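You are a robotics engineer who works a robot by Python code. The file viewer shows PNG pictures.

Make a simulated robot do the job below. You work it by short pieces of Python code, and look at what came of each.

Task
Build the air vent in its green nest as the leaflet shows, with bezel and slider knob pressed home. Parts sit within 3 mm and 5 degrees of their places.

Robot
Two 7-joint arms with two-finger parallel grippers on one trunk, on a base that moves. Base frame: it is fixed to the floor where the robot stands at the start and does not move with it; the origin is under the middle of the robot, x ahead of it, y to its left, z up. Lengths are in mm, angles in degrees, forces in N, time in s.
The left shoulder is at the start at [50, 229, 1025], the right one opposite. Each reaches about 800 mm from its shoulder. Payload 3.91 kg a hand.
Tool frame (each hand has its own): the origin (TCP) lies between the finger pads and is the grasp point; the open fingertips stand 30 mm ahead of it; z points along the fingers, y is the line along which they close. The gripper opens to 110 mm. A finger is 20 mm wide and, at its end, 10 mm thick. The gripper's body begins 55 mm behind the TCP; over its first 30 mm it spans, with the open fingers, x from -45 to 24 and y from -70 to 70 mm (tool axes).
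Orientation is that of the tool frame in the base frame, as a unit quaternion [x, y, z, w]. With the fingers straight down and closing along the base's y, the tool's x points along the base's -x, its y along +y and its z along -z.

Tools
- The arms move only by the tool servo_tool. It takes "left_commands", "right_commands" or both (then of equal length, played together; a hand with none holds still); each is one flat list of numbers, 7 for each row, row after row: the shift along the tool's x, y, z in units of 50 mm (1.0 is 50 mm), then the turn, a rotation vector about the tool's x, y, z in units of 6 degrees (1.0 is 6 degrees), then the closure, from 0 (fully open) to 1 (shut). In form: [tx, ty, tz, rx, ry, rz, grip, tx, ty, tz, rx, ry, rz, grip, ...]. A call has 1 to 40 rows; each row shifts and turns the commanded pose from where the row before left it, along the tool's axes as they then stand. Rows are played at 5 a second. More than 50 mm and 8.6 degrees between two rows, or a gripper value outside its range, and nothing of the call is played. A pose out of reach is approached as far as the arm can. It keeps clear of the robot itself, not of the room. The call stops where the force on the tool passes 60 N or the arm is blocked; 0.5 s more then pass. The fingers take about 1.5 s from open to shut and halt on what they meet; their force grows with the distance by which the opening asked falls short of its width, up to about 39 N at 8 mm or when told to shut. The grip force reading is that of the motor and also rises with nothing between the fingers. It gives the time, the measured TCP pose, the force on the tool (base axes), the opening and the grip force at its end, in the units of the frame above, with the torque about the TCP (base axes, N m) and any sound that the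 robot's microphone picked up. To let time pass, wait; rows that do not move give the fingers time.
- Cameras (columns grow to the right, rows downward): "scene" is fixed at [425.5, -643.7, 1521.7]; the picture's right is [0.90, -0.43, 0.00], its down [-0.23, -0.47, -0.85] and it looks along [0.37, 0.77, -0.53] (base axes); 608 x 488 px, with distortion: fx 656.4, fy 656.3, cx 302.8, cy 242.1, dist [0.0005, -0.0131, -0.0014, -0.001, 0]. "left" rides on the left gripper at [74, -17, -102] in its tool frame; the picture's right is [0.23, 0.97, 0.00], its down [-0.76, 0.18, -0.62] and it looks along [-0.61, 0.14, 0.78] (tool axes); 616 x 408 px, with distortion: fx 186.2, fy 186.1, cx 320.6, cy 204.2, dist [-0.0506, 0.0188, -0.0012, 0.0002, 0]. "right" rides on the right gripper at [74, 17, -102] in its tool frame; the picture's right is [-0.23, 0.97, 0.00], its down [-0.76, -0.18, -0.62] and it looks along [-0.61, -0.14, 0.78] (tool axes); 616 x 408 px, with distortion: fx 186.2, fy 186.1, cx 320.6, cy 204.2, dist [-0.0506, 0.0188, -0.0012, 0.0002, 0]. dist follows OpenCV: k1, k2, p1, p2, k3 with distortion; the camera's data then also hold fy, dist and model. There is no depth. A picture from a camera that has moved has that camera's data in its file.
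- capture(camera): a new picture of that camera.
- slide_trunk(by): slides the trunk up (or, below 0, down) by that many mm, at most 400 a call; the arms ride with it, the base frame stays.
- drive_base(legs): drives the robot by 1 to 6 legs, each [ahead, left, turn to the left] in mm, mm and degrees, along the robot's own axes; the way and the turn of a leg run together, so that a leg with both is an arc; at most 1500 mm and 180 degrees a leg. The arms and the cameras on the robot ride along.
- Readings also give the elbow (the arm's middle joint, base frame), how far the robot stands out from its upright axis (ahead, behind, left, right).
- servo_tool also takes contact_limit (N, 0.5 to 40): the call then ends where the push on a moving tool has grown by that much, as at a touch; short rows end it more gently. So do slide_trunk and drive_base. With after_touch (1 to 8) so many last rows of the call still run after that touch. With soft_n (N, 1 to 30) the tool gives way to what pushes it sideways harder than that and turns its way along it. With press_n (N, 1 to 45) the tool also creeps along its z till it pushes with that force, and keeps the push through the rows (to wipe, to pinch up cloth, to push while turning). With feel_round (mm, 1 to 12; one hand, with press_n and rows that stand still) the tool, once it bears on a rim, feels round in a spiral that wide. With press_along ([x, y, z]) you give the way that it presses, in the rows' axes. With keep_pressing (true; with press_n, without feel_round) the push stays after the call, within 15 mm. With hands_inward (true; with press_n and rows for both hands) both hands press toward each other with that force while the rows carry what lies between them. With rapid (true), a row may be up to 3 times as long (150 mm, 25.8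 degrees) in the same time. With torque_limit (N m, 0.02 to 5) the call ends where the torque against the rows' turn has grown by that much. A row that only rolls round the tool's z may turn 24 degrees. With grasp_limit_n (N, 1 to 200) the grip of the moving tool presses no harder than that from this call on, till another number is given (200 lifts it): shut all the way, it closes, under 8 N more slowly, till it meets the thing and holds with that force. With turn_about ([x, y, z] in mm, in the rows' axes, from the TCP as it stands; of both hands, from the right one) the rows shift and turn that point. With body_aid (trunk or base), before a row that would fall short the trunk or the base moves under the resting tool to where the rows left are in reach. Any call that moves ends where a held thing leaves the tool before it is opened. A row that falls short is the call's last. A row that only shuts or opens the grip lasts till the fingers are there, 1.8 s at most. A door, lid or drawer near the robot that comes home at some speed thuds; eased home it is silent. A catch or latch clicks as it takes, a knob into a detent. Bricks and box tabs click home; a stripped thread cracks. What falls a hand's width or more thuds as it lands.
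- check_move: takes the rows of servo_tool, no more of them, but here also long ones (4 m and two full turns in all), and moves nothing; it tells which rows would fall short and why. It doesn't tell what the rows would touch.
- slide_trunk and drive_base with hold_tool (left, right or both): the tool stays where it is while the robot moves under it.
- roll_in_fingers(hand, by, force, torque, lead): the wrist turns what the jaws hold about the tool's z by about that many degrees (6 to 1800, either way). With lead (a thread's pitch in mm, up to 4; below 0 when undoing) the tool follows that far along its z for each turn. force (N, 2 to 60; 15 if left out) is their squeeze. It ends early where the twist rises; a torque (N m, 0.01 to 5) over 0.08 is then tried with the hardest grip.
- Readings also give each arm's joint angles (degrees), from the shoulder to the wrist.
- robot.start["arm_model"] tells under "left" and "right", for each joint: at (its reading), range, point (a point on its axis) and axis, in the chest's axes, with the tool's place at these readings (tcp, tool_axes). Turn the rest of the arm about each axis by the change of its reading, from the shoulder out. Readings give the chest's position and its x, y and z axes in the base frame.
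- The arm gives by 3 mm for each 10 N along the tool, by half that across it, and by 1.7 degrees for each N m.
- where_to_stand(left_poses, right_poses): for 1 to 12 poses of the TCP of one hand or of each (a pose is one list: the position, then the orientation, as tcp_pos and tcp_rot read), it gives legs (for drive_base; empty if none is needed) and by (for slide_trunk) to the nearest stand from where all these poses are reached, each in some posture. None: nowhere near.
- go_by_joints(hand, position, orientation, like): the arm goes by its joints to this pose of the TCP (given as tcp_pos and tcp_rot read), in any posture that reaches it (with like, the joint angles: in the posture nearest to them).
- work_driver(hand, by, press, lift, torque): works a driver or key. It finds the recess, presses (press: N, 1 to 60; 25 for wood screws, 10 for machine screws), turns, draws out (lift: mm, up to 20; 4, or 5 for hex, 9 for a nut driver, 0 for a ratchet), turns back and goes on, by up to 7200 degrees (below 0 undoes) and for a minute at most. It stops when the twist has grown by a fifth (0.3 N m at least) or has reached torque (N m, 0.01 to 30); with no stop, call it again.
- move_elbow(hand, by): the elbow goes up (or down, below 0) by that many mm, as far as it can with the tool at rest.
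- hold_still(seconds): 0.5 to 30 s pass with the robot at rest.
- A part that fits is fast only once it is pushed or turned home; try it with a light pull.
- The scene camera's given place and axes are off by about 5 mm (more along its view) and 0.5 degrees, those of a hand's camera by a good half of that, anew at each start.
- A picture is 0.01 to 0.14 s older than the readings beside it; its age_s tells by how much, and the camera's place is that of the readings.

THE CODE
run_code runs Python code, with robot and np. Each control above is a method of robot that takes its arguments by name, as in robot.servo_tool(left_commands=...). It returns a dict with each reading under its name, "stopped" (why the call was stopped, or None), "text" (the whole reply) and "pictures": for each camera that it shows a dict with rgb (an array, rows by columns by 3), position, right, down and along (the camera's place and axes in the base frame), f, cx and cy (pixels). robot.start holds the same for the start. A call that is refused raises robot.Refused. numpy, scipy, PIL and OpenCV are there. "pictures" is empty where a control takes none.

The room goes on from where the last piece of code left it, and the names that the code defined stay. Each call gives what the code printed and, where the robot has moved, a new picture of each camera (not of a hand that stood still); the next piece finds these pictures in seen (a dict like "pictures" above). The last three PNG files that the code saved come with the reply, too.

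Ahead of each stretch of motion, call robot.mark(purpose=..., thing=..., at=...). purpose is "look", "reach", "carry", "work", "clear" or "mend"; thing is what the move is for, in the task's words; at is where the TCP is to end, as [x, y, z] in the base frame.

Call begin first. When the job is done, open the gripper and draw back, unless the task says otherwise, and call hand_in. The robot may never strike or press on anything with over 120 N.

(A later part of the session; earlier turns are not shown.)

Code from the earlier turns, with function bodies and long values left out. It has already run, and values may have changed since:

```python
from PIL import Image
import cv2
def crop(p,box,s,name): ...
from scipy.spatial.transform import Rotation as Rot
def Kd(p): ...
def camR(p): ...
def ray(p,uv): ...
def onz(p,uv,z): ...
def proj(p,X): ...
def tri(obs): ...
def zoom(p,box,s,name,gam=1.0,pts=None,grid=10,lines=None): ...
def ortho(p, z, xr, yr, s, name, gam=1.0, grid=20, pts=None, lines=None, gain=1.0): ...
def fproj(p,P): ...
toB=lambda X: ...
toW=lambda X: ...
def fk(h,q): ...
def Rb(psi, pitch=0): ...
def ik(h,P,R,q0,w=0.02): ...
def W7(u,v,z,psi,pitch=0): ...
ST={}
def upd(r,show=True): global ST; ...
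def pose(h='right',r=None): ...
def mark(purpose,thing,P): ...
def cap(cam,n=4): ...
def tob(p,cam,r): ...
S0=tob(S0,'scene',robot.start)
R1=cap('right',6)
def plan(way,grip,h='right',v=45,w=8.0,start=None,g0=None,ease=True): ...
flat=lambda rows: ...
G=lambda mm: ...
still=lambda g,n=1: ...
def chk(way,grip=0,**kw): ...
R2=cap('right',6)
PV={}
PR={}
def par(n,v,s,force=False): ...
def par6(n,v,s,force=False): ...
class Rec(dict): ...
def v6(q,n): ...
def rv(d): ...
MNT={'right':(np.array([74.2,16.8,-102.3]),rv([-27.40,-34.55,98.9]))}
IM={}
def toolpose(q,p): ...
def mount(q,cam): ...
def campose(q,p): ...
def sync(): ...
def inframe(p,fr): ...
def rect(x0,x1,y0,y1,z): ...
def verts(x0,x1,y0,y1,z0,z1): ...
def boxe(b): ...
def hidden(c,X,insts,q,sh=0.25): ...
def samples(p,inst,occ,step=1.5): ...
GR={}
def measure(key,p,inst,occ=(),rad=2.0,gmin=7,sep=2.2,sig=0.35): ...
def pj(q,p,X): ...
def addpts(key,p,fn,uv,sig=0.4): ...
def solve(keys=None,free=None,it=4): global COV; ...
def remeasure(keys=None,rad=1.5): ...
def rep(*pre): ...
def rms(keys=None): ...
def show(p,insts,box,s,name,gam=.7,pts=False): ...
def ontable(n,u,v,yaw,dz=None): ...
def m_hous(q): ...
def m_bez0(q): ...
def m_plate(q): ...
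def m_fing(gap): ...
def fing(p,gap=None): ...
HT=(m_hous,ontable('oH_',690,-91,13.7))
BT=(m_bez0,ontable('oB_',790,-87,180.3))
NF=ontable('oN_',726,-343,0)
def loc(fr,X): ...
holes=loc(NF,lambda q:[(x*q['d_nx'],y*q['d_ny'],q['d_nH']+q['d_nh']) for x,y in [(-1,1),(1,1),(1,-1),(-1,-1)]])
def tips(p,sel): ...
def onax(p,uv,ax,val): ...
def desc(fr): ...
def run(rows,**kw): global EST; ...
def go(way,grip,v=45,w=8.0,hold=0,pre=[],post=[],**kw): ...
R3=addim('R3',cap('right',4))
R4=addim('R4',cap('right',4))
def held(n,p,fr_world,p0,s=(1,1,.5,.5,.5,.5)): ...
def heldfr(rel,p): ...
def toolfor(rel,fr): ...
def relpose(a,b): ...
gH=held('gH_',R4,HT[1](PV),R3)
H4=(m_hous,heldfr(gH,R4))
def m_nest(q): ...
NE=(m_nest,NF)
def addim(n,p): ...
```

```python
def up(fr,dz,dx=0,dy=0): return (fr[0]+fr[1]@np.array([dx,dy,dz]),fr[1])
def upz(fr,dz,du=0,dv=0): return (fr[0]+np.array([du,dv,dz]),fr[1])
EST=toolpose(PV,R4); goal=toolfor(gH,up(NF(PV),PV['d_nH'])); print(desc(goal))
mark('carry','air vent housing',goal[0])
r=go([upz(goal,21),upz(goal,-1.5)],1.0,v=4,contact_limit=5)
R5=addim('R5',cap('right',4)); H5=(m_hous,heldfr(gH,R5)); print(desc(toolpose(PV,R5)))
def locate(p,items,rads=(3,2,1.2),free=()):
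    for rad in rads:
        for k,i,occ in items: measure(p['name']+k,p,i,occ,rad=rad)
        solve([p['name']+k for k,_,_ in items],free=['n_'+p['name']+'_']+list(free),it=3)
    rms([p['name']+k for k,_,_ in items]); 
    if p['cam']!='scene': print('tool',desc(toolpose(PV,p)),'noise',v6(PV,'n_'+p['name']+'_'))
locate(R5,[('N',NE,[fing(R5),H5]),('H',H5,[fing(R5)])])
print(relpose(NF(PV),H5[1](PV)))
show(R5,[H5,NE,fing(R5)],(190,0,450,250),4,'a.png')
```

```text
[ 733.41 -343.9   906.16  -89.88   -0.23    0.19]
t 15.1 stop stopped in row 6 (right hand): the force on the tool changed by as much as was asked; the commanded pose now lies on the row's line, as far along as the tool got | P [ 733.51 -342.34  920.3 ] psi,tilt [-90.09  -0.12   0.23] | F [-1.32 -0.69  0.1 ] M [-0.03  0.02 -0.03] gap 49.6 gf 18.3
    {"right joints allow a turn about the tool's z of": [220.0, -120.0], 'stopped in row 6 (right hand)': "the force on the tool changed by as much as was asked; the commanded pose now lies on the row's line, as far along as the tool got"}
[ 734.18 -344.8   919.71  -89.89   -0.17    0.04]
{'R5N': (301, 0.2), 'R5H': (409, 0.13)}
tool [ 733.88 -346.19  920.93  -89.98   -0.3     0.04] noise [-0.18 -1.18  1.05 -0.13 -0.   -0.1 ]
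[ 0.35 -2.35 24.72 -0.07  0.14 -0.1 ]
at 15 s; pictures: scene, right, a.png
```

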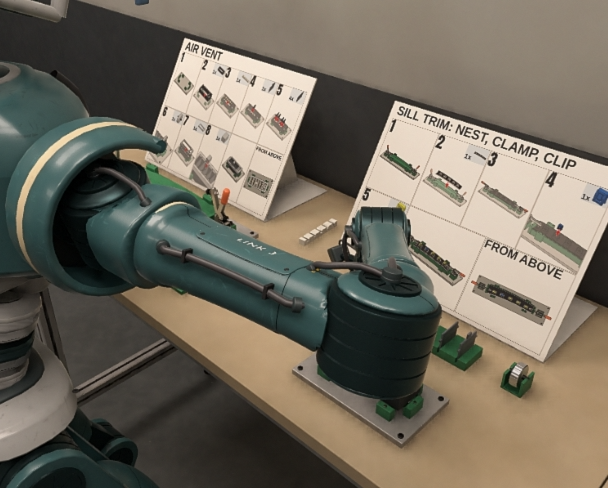

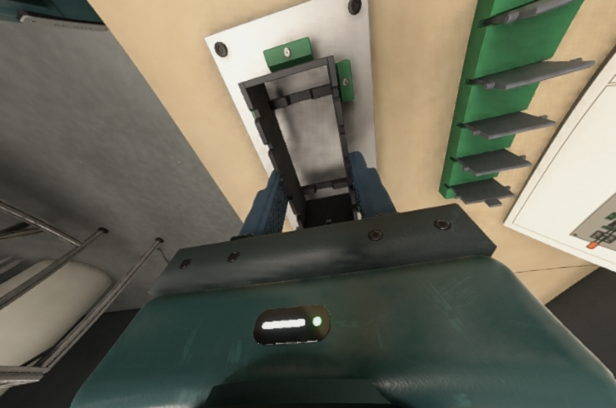

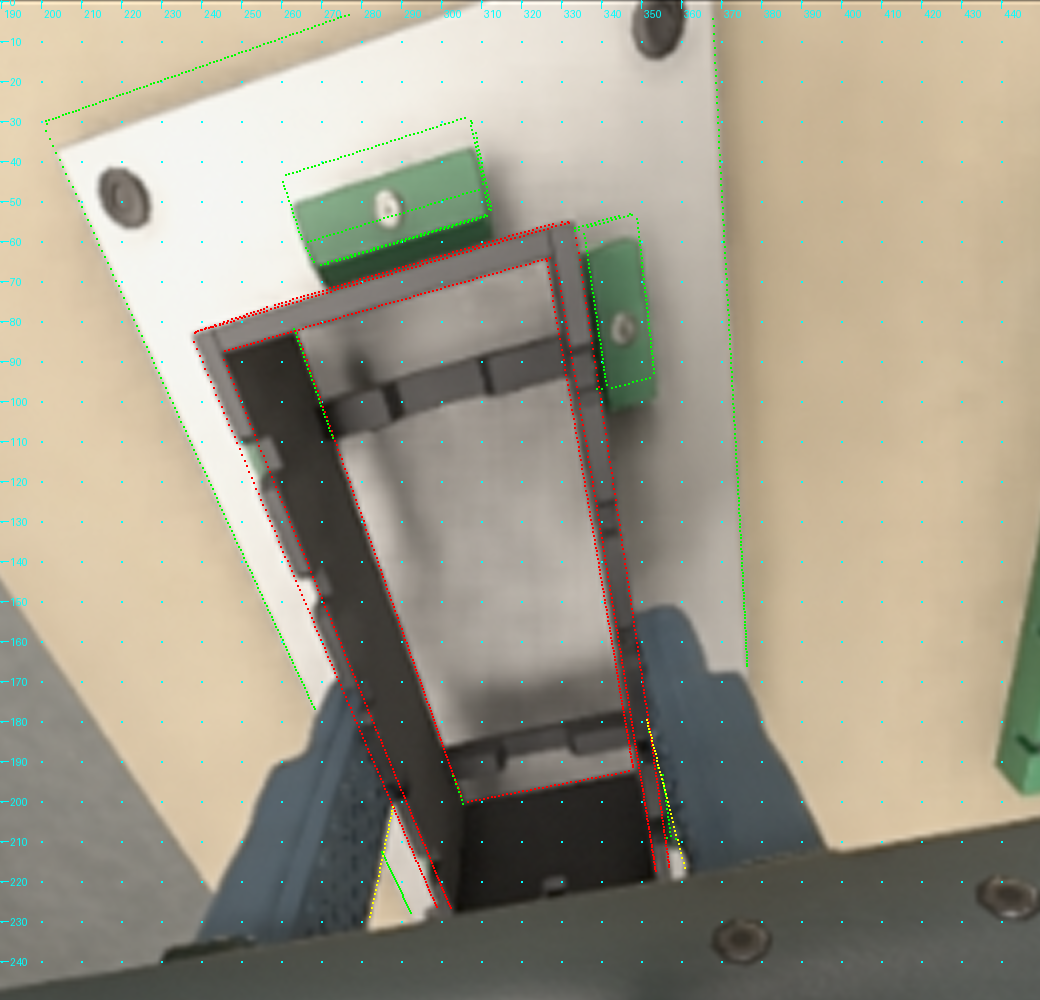

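```python
def gradim(p):
    if 'gx' not in p:
        a=cv2.GaussianBlur(p['f32'],(0,0),0.7); p['gx']=cv2.Sobel(a,cv2.CV_32F,1,0)/8; p['gy']=cv2.Sobel(a,cv2.CV_32F,0,1)/8
    return p['gx'],p['gy']
def coarse(p,items,r=(5,5,3),st=.5,axes=np.eye(3)):
    X=[];N=[];Wt=[]
    for k,i,occ in items:
        idx,ts,uv,n=samples(p,i,occ,step=2.5); E=np.array(i[0](PV)[0],float);P,R=i[1](PV)
        if len(idx)==0: continue
        X.append((E[idx,0]+ts[:,None]*(E[idx,1]-E[idx,0]))@R.T+P);N.append(n);Wt.append(1/np.sqrt(np.maximum(1,np.bincount(idx)[idx]/8)))
    X=np.vstack(X);N=np.vstack(N);Wt=np.concatenate(Wt);gx,gy=gradim(p)
    D=np.array([(a,b,c) for a in np.arange(-r[0],r[0]+.01,st) for b in np.arange(-r[1],r[1]+.01,st) for c in np.arange(-r[2],r[2]+.01,1)])@axes.T
    uv=fproj(p,(X[None]+D[:,None]).reshape(-1,3)).reshape(len(D),len(X),2).astype(np.float32)
    g=cv2.remap(gx,uv[...,0],uv[...,1],cv2.INTER_LINEAR)*N[None,:,0,None]+cv2.remap(gy,uv[...,0],uv[...,1],cv2.INTER_LINEAR)*N[None,:,1,None]
    s=(np.sqrt(np.linalg.norm(g,axis=2))*Wt).sum(1); return D[s.argmax()]
def setprior(p):
    n='n_'+p['name']+'_'; c,Rc=p['raw']; t,Rm=MNT[p['cam']]; d=(p['tcp'][0]-(c-Rc@Rm.T@t)); p['dt']=d
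    for i in range(3): PR[n+str(i)]=(d[i]*.6,0.8)
    return d*.6
def addim(n,p):
    IM[n]=p;p['name']=n
    if p['cam']!='scene':
        par6('n_'+n+'_',[0]*6,[.9]*3+[.1]*3,True); d=setprior(p)
        for i in range(3): PV[f'n_{n}_{i}']=d[i]
    sync(); return p
for p in IM.values():
    if p['cam']!='scene': setprior(p)
def locate(p,items,rads=(2,1.5,1.2),free=(),extra=[],co=True):
    if co:
        d=coarse(p,items)
        for i in range(3): PV[f"n_{p['name']}_{i}"]-=d[i]
        sync()
    items=list(items)+list(extra)
    for rad in rads:
        for k,i,occ in items: measure(p['name']+k,p,i,occ,rad=rad)
        solve([p['name']+k for k,_,_ in items],free=['n_'+p['name']+'_']+list(free),it=3)
    rms([p['name']+k for k,_,_ in items]); 
    if p['cam']!='scene': print('tool',desc(toolpose(PV,p)),'noise',v6(PV,'n_'+p['name']+'_'),'tcp-cam',p['dt'])
locate(R5,[('N',NE,[fing(R5),H5])],extra=[('H',H5,[fing(R5)])])
solve(it=3)
print(relpose(NF(PV),H5[1](PV)),relpose(NF(PV),H4[1](PV)))
for p in (R1,R2,R3,R4,R5): print(p['name'],v6(PV,'n_'+p['name']+'_'),p['dt'])
rep('zt','oN_','c_right','d_h')
show(R5,[H5,NE,fing(R5)],(190,0,450,250),4,'a.png')
```

```text
{'R5N': (389, 0.14), 'R5H': (409, 0.13)}
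tool [ 733.8  -343.05  920.97  -90.03   -0.14    0.04] noise [-0.2   1.64  1.31  0.03 -0.   -0.14] tcp-cam [-0.67  2.46  0.59]
[ 0.31  0.96 24.74  0.14  0.12 -0.13] [-2.61  1.04 38.31  0.19 -0.   -0.08]
R1 [-0.52  0.62 -1.02 -0.01  0.09  0.01] [ 0.8   1.59 -1.13]
R2 [ 0.22  0.13 -0.6  -0.13 -0.02  0.14] [-1.09  1.49  0.79]
R3 [-0.13 -0.78 -0.49 -0.05  0.    0.01] [-1.21  0.11 -0.03]
R4 [-0.    1.11  0.49  0.02  0.02  0.  ] [ 1.03  0.9  -0.7 ]
R5 [-0.23  1.92  0.92  0.02 -0.01 -0.1 ] [-0.67  2.46  0.59]
zt {'': ((848.25), (0.62))}
oN_ {'u': ((733.49), (0.48)), 'v': ((-343.15), (0.57)), 'a': ((0.03), (0.12))}
c_right {'0': ((-3.52), (0.36)), '1': ((1.44), (0.26)), '2': ((-0.15), (0.5)), '3': ((-0.44), (0.07)), '4': ((0.43), (0.09)), '5': ((0.02), (0.09))}
d_h {'W': ((49.34), (0.14)), 'L': ((138.88), (0.3)), 'H': ((39.24), (0.22)), 't': ((2.83), (0.03)), 'd': ((-41.59), (0.2))}
at 15 s; pictures: a.png
```

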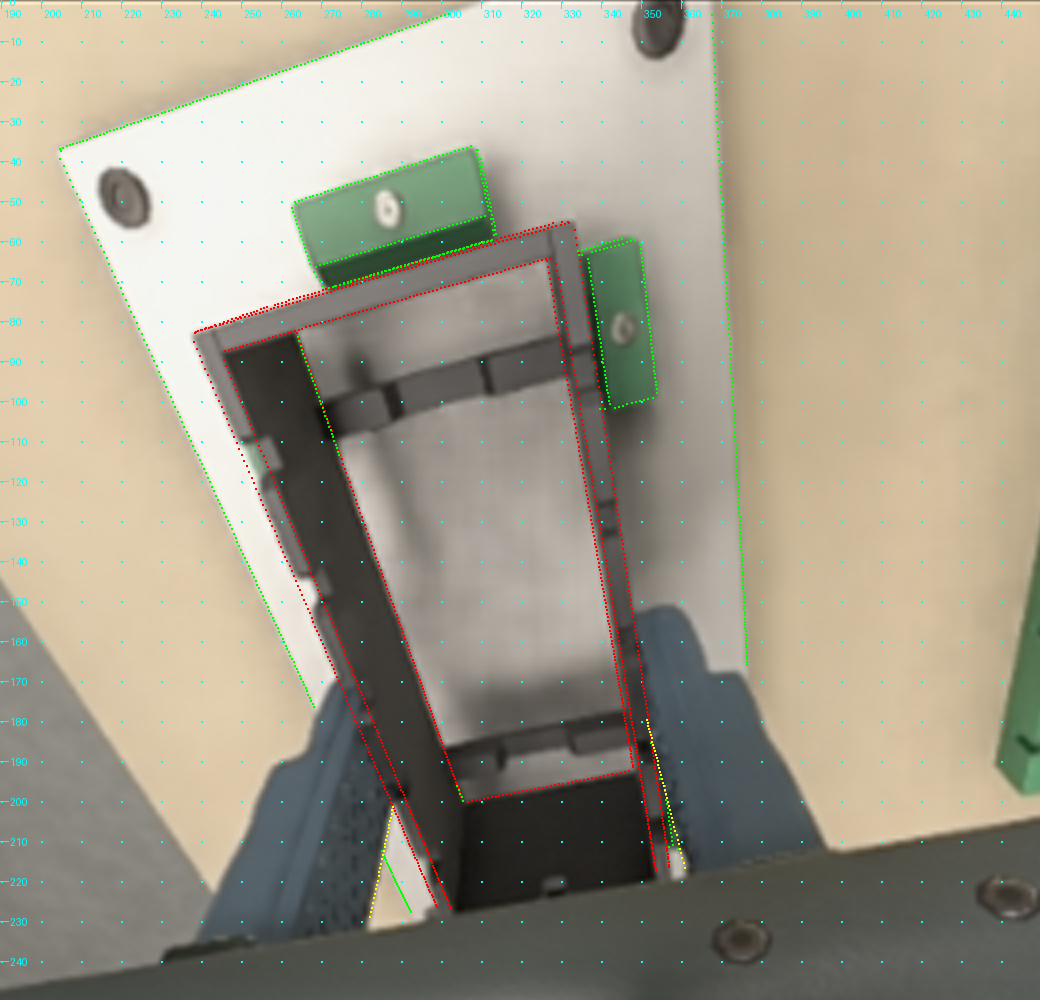

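```python
def setprior(p):
    n='n_'+p['name']+'_'; c,Rc=p['raw']; t,Rm=MNT[p['cam']]; d=(p['tcp'][0]-(c-Rc@Rm.T@t)); p['dt']=d
    for i in range(3): PR[n+str(i)]=(d[i]*.7,0.6)
    return d*.7
for p in IM.values():
    if p['cam']!='scene': setprior(p)
EST=toolpose(PV,R5); goal=toolfor(gH,up(NF(PV),PV['d_nH'])); print(desc(goal))
r=go([upz(goal,14),upz(goal,-1.5)],1.0,v=3,contact_limit=7)
R6=addim('R6',cap('right',4)); H6=(m_hous,heldfr(gH,R6))
locate(R6,[('N',NE,[fing(R6),H6])],extra=[('H',H6,[fing(R6)])])
print(relpose(NF(PV),H6[1](PV)))
show(R6,[H6,NE,fing(R6)],(170,0,450,250),4,'a.png')
```

```text
[ 733.43 -343.65  905.81  -89.86   -0.28    0.18]
t 16.7 stop None | P [ 733.42 -344.33  908.5 ] psi,tilt [-90.   0.   0.] | F [-0.33 -1.48  5.1 ] M [0.02 0.14 0.03] gap 49.6 gf 18.3
    {"right joints allow a turn about the tool's z of": [220.0, -120.0]}
{'R6N': (453, 0.13), 'R6H': (367, 0.15)}
tool [ 733.4  -343.82  906.81  -89.93    0.04    0.14] noise [-0.25  1.73 -0.7   0.11 -0.03 -0.08] tcp-cam [-0.29  1.44  0.85]
[-0.07  0.11 10.96  0.33  0.05 -0.07]
at 17 s; pictures: scene, right, a.png
```

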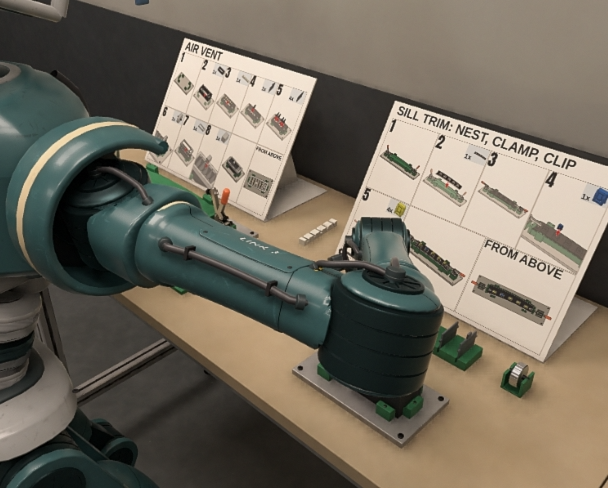

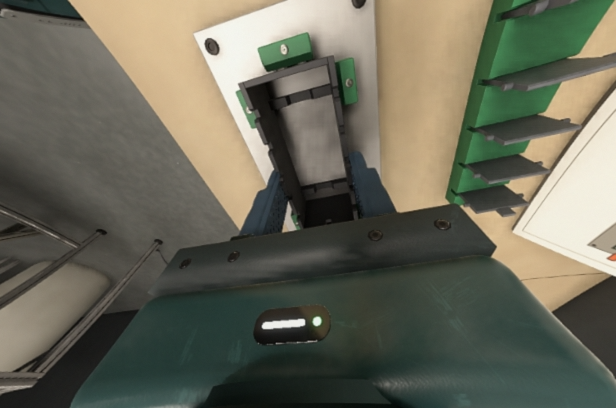

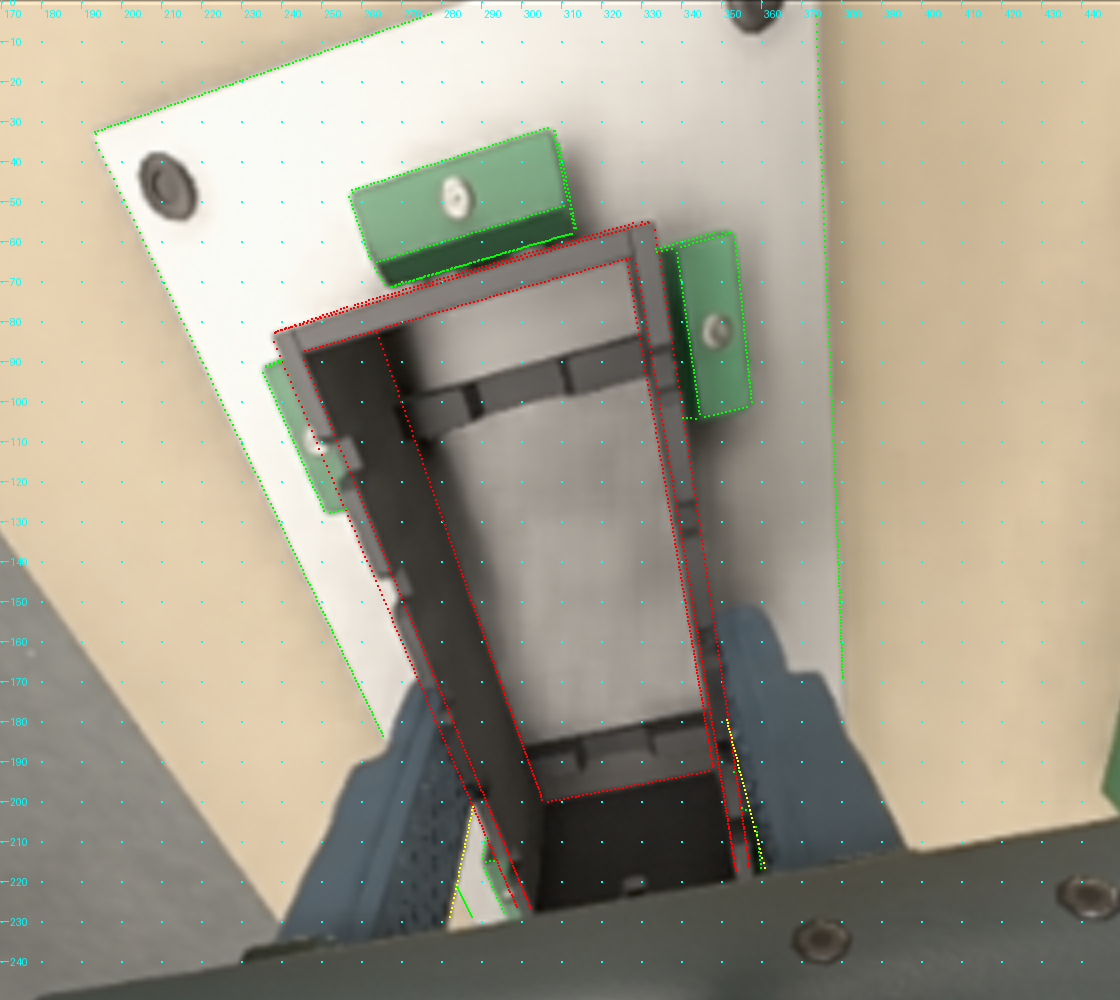

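```python
solve(it=2); zt=PV['zt']; print(zt)
b=onz(S0,[[334.7,253.5],[264.3,220.7]],zt); print('leaflet feet',b,onz(R1,[[337.3,147.3],[401.3,131]],zt))
print('tops',onax(S0,[[395,100.5]],1,b[0,1]),onax(S0,[[317,78]],1,b[1,1]))
print('bar S0',onz(S0,[[298.3,238.1],[303.9,240.8],[336.9,220],[331.3,217.5]],zt+10))
print('bar R1',onz(R1,[[359,138],[363.8,137],[368.5,168.5],[364,169.3]],zt+10))
print('bar R2',onz(R2,[[596,32.5],[578.5,55],[588,53.8],[593.5,52.6],[607.5,30.3],[612,29.7]],zt+10),onz(R2,[[580,35.5],[565.5,56]],zt))
ortho(S0,zt+10,(930,1060),(-30,25),8,'a.png',gam=1.6,grid=10);ortho(R1,zt+10,(930,1060),(-30,25),8,'b.png',gam=2.5,grid=10)
def side(names,out):
    ims=[Image.open(n) for n in names]; o=Image.new('RGB',(sum(i.width for i in ims),max(i.height for i in ims))); x=0
    for i in ims: o.paste(i,(x,0)); x+=i.width
    o.save(out)
    import os
    for n in names:
        if n!=out: os.remove(n)
side(['a.png','b.png'],'c.png')
```

```text
848.4596429636662
leaflet feet [[962.88 -74.6  848.46]
 [954.02 109.49 848.46]] [[958.77 -79.28 848.46]
 [950.79 109.04 848.46]]
tops [[1115.4   -74.6  1107.56]] [[1105.52  109.49 1109.29]]
bar S0 [[ 942.78    1.45  858.46]
 [ 943.26  -13.05  858.46]
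 [1046.45   -5.35  858.46]
 [1046.06    9.44  858.46]]
bar R1 [[ 941.01  -13.82  858.46]
 [ 941.11   -0.06  858.46]
 [1045.78    6.29  858.46]
 [1045.47   -8.05  858.46]]
bar R2 [[941.89  -0.52 858.46]
 [942.89 -14.41 858.46]
 [950.48 -14.08 858.46]
 [954.41 -13.56 858.46]
 [949.7    0.03 858.46]
 [952.88   0.06 858.46]] [[941.01  -0.71 848.46]
 [942.27 -14.39 848.46]]
at 17 s; pictures: c.png
```

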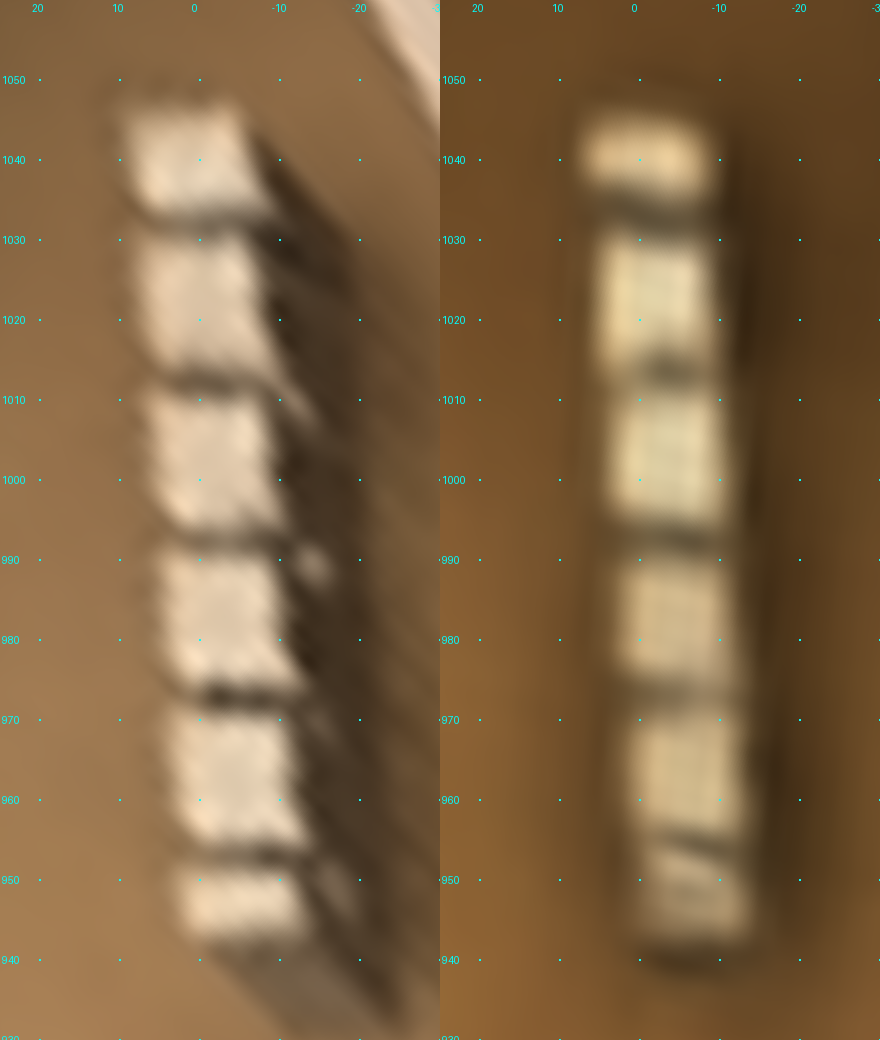

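```python
Hh=inframe(R4,H4[1](PV)); h=PV['d_hH']
ortho(Hh,h,(-30,30),(-50,75),11,'a.png',gam=.6,grid=5)
def ortho_ax(p,ax,val,r1,r2,s,name,**kw):
    # plane x=val (ax=0): up=z, left=+y ; plane y=val (ax=1): up=z, left=-x
    R=np.array([[0,0,-1.],[0,1,0],[1,0,0]]) if ax==0 else np.array([[0,-1.,0],[0,0,-1],[1,0,0]])
    return ortho(inframe(p,(np.zeros(3),R)),-val,r1,r2,s,name,**kw)
ortho_ax(Hh,0,-PV['d_hW']/2+PV['d_ht'],(-5,45),(-50,75),11,'b.png',gam=.5,grid=5)
ortho_ax(inframe(S0,HT[1](PV)),0,PV['d_hW']/2-1.5,(20,50),(-75,75),9,'c.png',gam=.6,grid=5)
rep('d_h')
```

```text
d_h {'W': ((49.4), (0.13)), 'L': ((139.02), (0.26)), 'H': ((39.3), (0.2)), 't': ((2.84), (0.03)), 'd': ((-41.63), (0.2))}
at 17 s; pictures: a.png, b.png, c.png
```

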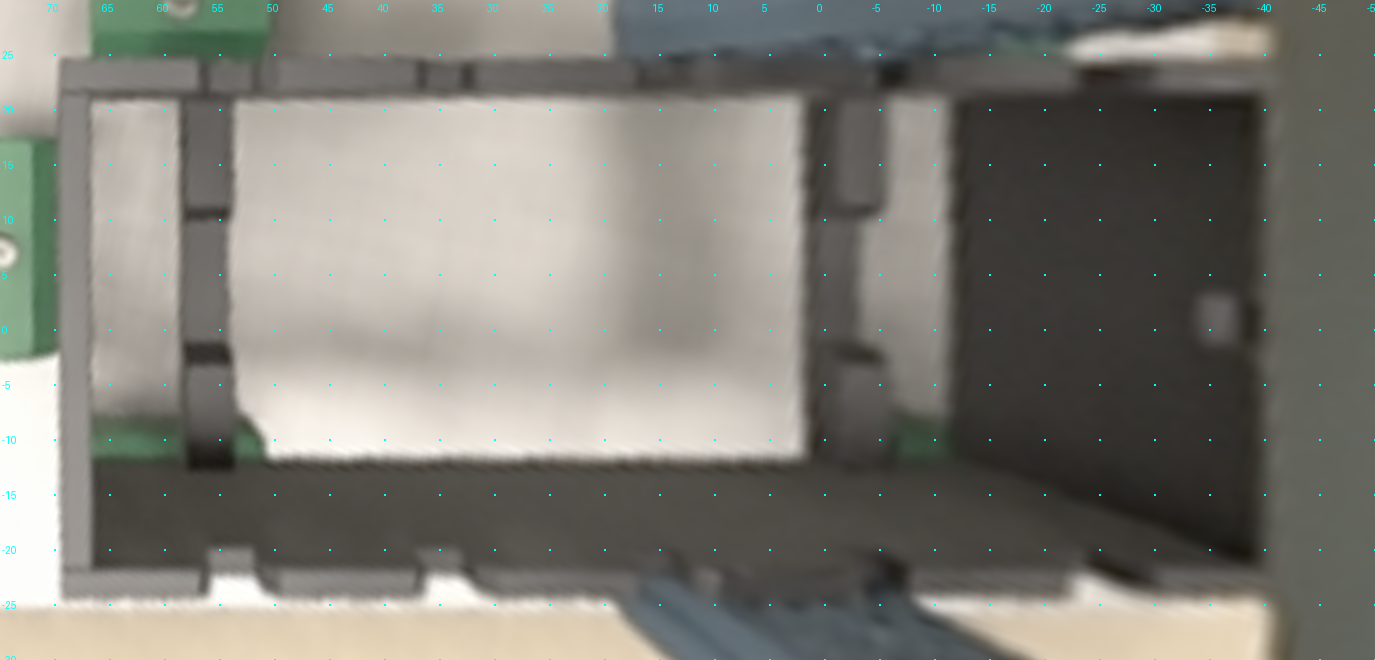

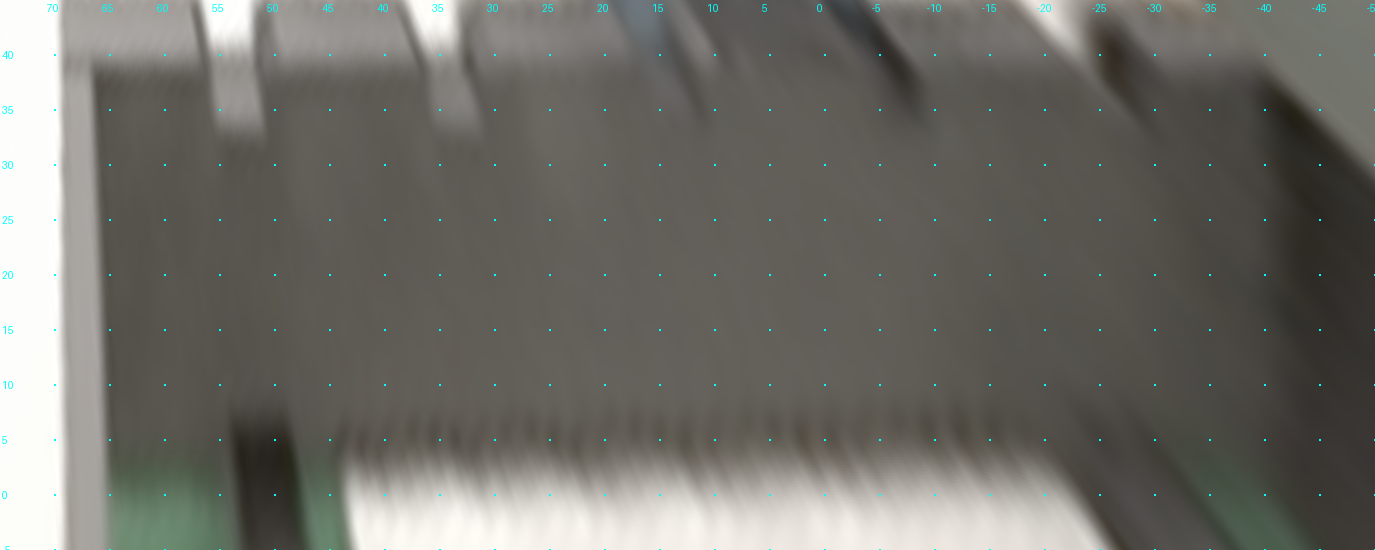

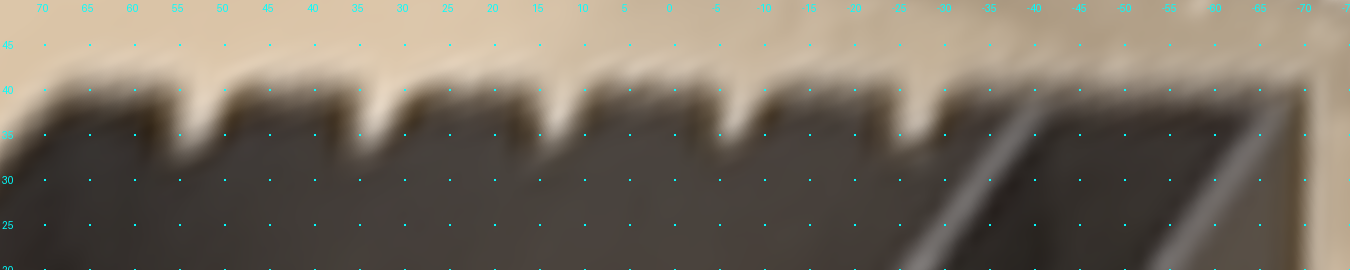

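```python
EST=toolpose(PV,R6); EST=upz(EST,-1.5)
way=[upz(EST,50),((760,-290,1000),Rb(-72)),((880,-70,1000),Rb(-15)),((945,-12,975),Rb(3.8)),((992,-4,935),Rb(3.8))]
rows=plan(way[:1],G(66),start=EST,v=30)+plan(way[1:],G(34),start=way[0],g0=G(66))
print(robot.check_move(right_commands=flat(rows+plan([((994,-4,884),Rb(3.8))],G(34),start=way[-1])))['text'])
mark('clear','air vent housing',way[0][0])
run(still(G(66)))
R7=addim('R7',cap('right',4))
HN=(m_hous,ontable('oHn_',PV['oN_u'],PV['oN_v'],0,dz=lambda q:q['d_nH']))
locate(R7,[('N',NE,[fing(R7),HN]),('H',HN,[fing(R7),NE])],free=['oHn_']); print(relpose(NF(PV),HN[1](PV)))
ortho_ax(inframe(R7,toolpose(PV,R7)),0,9.8,(-30,36),(-55,55),12,'a.png',gam=.7,grid=5); print(R7['gap'])
```

```text
every row is in reach
t 17.7 stop None | P [ 733.42 -344.33  908.5 ] psi,tilt [-90.    -0.03   0.16] | F [-0.62 -0.52 -0.4 ] M [-0.03 -0.01  0.03] gap 66.0 gf 0.0
    {'left_mean force': [0.06, 0.16, -0.28], 'right_mean force': [-0.22, 0.25, 0.29], "right joints allow a turn about the tool's z of": [220.0, -120.0]}
{'R7N': (478, 0.12), 'R7H': (447, 0.28)}
tool [ 733.46 -343.92  906.92  -89.89    0.02    0.18] noise [-0.23  1.66 -0.61  0.08 -0.03 -0.04] tcp-cam [-0.26  1.4   0.87]
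[-0.08 -0.04  9.99  0.    0.    0.01]
66.0
at 18 s; pictures: scene, right, a.png
```

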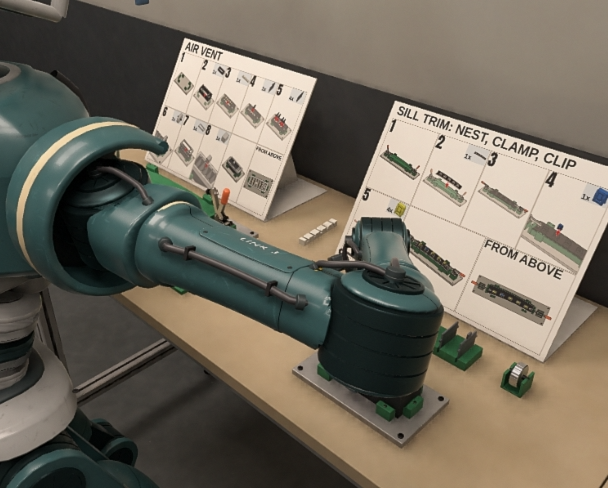

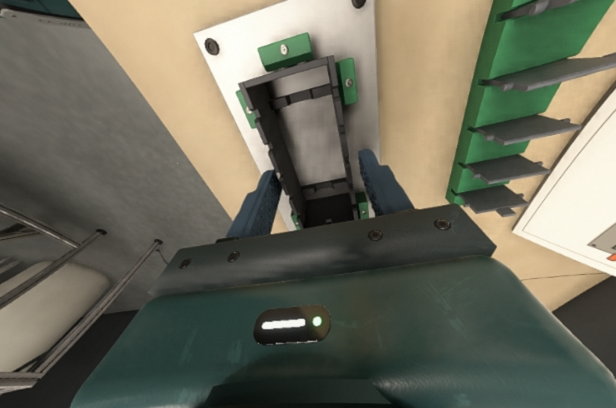

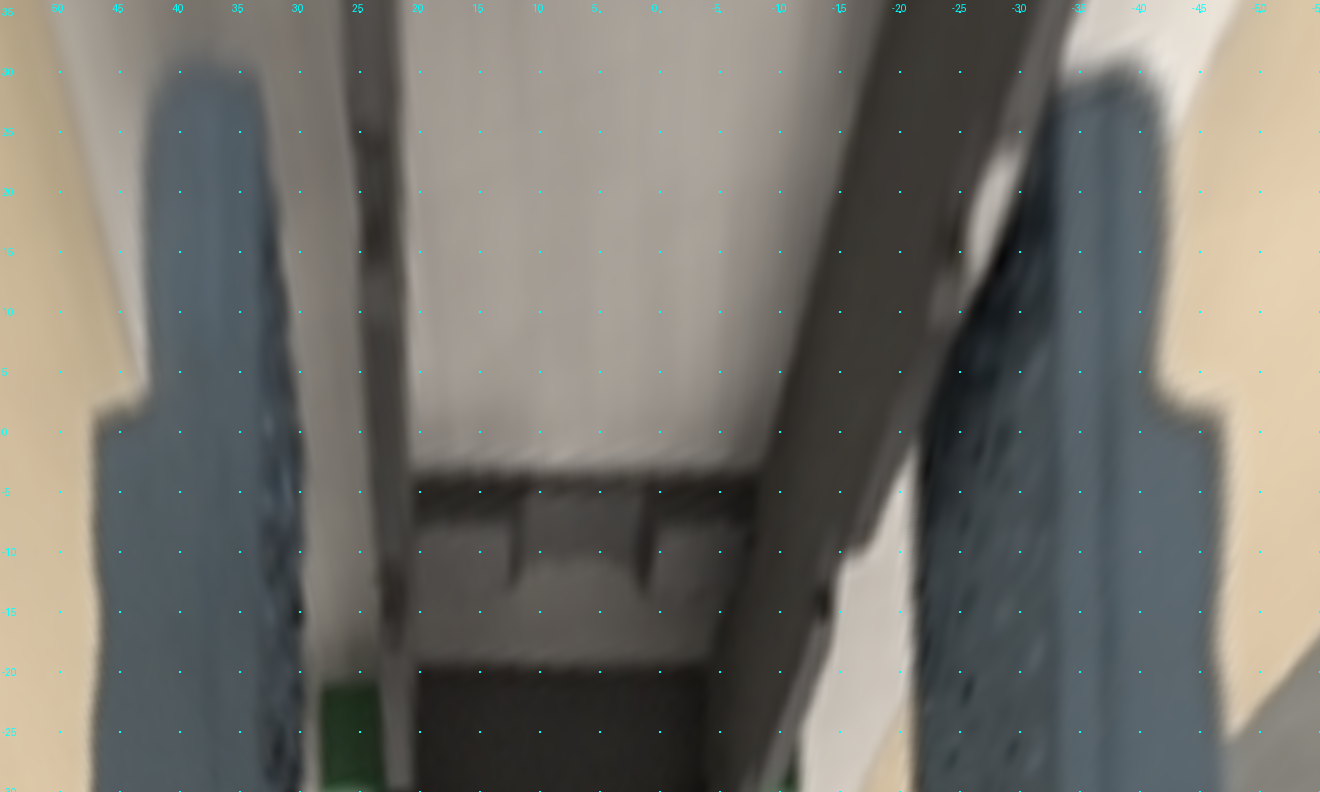

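```python
mark('reach','link bar',way[-1][0])
run(rows); print(ST['right_joint angles'],toB(ST['right_elbow']),ST['chest position'])
R8=addim('R8',cap('right',4)); S8=addim('S8',cap('scene',6))
zoom(R8,(260,50,400,230),7,'a.png',gam=1.3)
ortho(R8,PV['zt']+10,(930,1060),(-35,25),9,'b.png',gam=1.6,grid=10)
```

```text
t 22.0 stop None | P [993.89  -3.29 934.3 ] psi,tilt [ 3.93 -0.2  -0.16] | F [ 0.25 -0.2   0.2 ] M [-0.02  0.01 -0.03] gap 33.0 gf 0.0
    {"right joints allow a turn about the tool's z of": [310.0, -30.0]}
[88.3, 1.4, -104.0, 46.5, -81.6, 78.7, -139.2] [ 769.71 -196.15 1177.8 ] [376.3, 160.2, 1192.4]
at 22 s; pictures: scene, right, a.png, b.png
```

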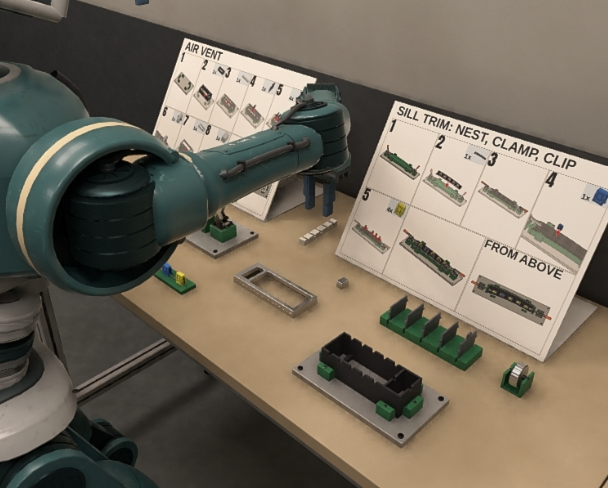

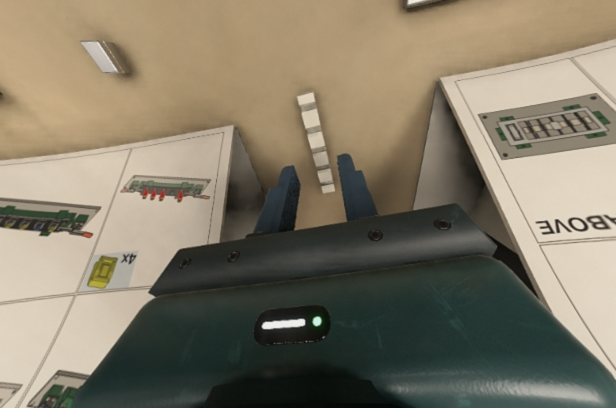

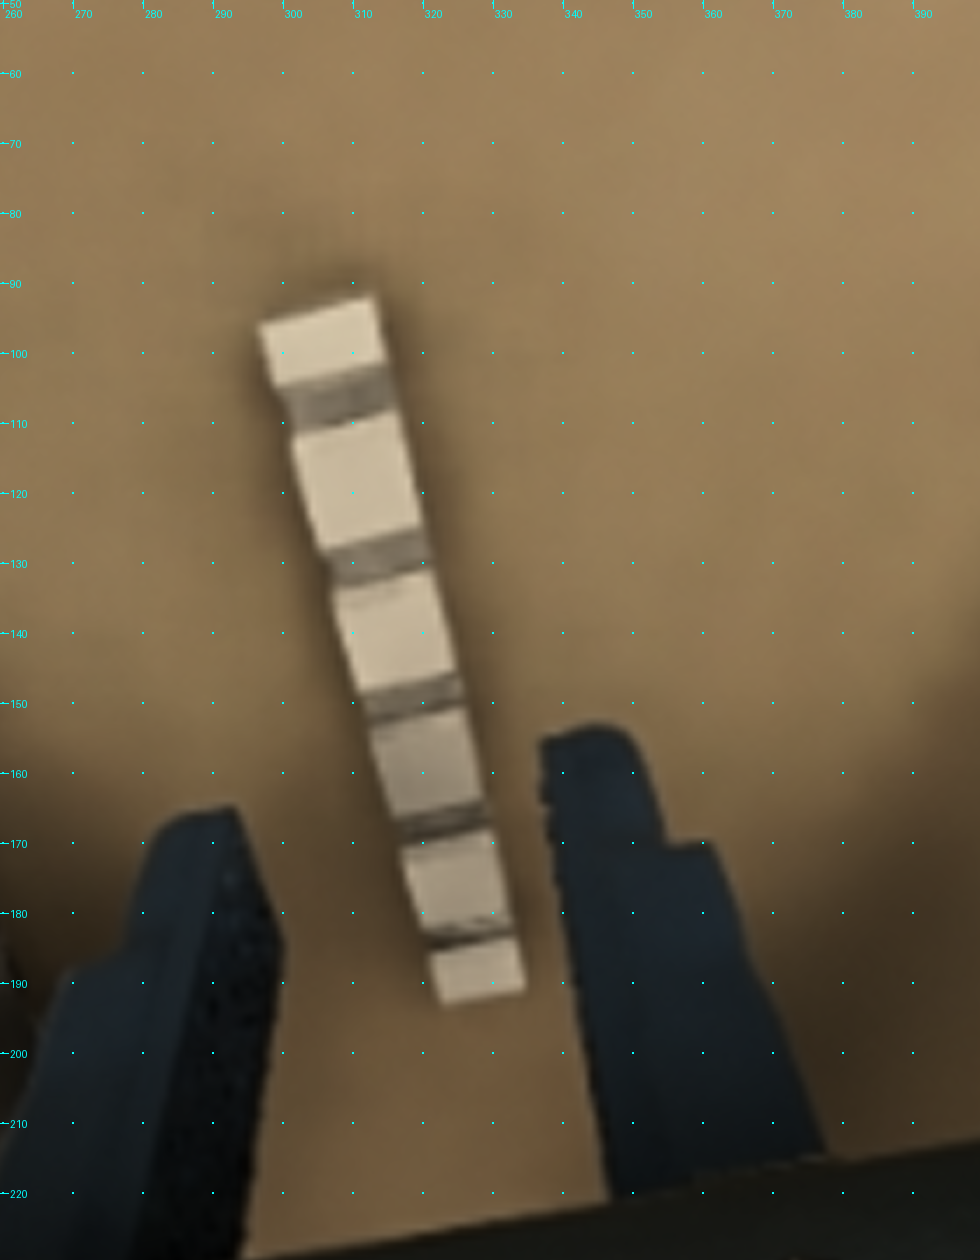

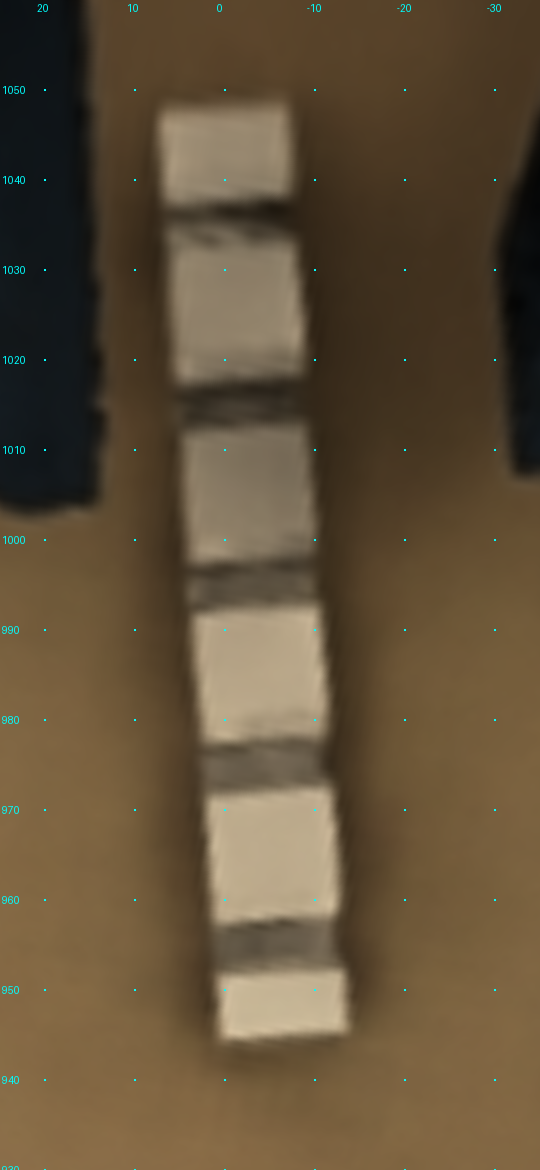

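```python
R8b=cap('right',10); R8['f32']=(R8['f32']*4+R8b['f32']*10)/14
# flatten the leaflet: plane through its foot, leaning 30 degrees
a=np.radians(30); Rl=np.array([[np.sin(a),0,-np.cos(a)],[0,1,0],[np.cos(a),0,np.sin(a)]])
ortho(inframe(R8,(np.array([951,109,PV['zt']+2]),Rl)),0,(20,110),(0,110),12,'a.png',grid=0)
zoom(R8,(290,85,330,140),20,'b.png',gam=1.0)
for n,v,s in [('lW',14,1),('lL',104,2),('lH',10,1.5)]: par('d_'+n,v,s)
def m_bar(q):
    w,l,h=q['d_lW']/2,q['d_lL']/2,q['d_lH']; b=(-w,w,-l,l,0,h); return boxe(b),[b]
LT=(m_bar,ontable('oL_',995.5,-3.5,93.8))
locate(R8,[('L',LT,[fing(R8)]),('B',BT,[])],extra=[('F',fing(R8),[])])
for rad in (1.5,1.2):
    for p in (S0,R1,R2,R8): measure(p['name']+'L',p,LT,[],rad=rad)
    measure('S8H',S8,HN,[NE],rad=rad);measure('S8N',S8,NE,[HN],rad=rad)
    solve(it=2)
rep('zt','d_l','oL_','oHn_','oN_','d_h','d_nH','n_R8');rms(['S0L','R1L','R2L','R8L','R8B','R8F','S8H']);print(desc(toolpose(PV,R8)))
show(S8,[LT,fing(R8)],(290,160,350,255),10,'c.png')
```

```text
{'R8L': (75, 0.17), 'R8F': (54, 0.15)}
tool [993.22  -3.81 934.1    3.95  -0.06  -0.17] noise [-0.7   0.57  0.87 -0.01  0.04 -0.03] tcp-cam [-0.1   1.02  1.02]
zt {'': ((848.64), (0.5))}
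d_l {'W': ((14.14), (0.09)), 'L': ((102.57), (0.42)), 'H': ((11.51), (0.18))}
oL_ {'u': ((993.79), (0.57)), 'v': ((-3.61), (0.47)), 'a': ((93.85), (0.16))}
oHn_ {'u': ((733.75), (0.29)), 'v': ((-343.25), (0.38)), 'a': ((0.09), (0.1))}
oN_ {'u': ((733.79), (0.29)), 'v': ((-343.13), (0.38)), 'a': ((0.05), (0.08))}
d_h {'W': ((49.63), (0.11)), 'L': ((139.28), (0.22)), 'H': ((39.43), (0.16)), 't': ((2.88), (0.03)), 'd': ((-41.76), (0.16))}
d_nH {'': ((10.36), (0.15))}
n_R8 {'_0': ((-1.15), (0.48)), '_1': ((0.25), (0.46)), '_2': ((0.49), (0.53)), '_3': ((-0.04), (0.09)), '_4': ((0.11), (0.09)), '_5': ((-0.01), (0.09))}
{'S0L': (84, 0.11), 'R1L': (24, 0.14), 'R2L': (103, 0.11), 'R8L': (72, 0.11), 'R8F': (54, 0.09), 'S8H': (87, 0.1)}
[992.65  -4.15 933.63   3.97   0.01  -0.19]
at 22 s; pictures: a.png, b.png, c.png
```

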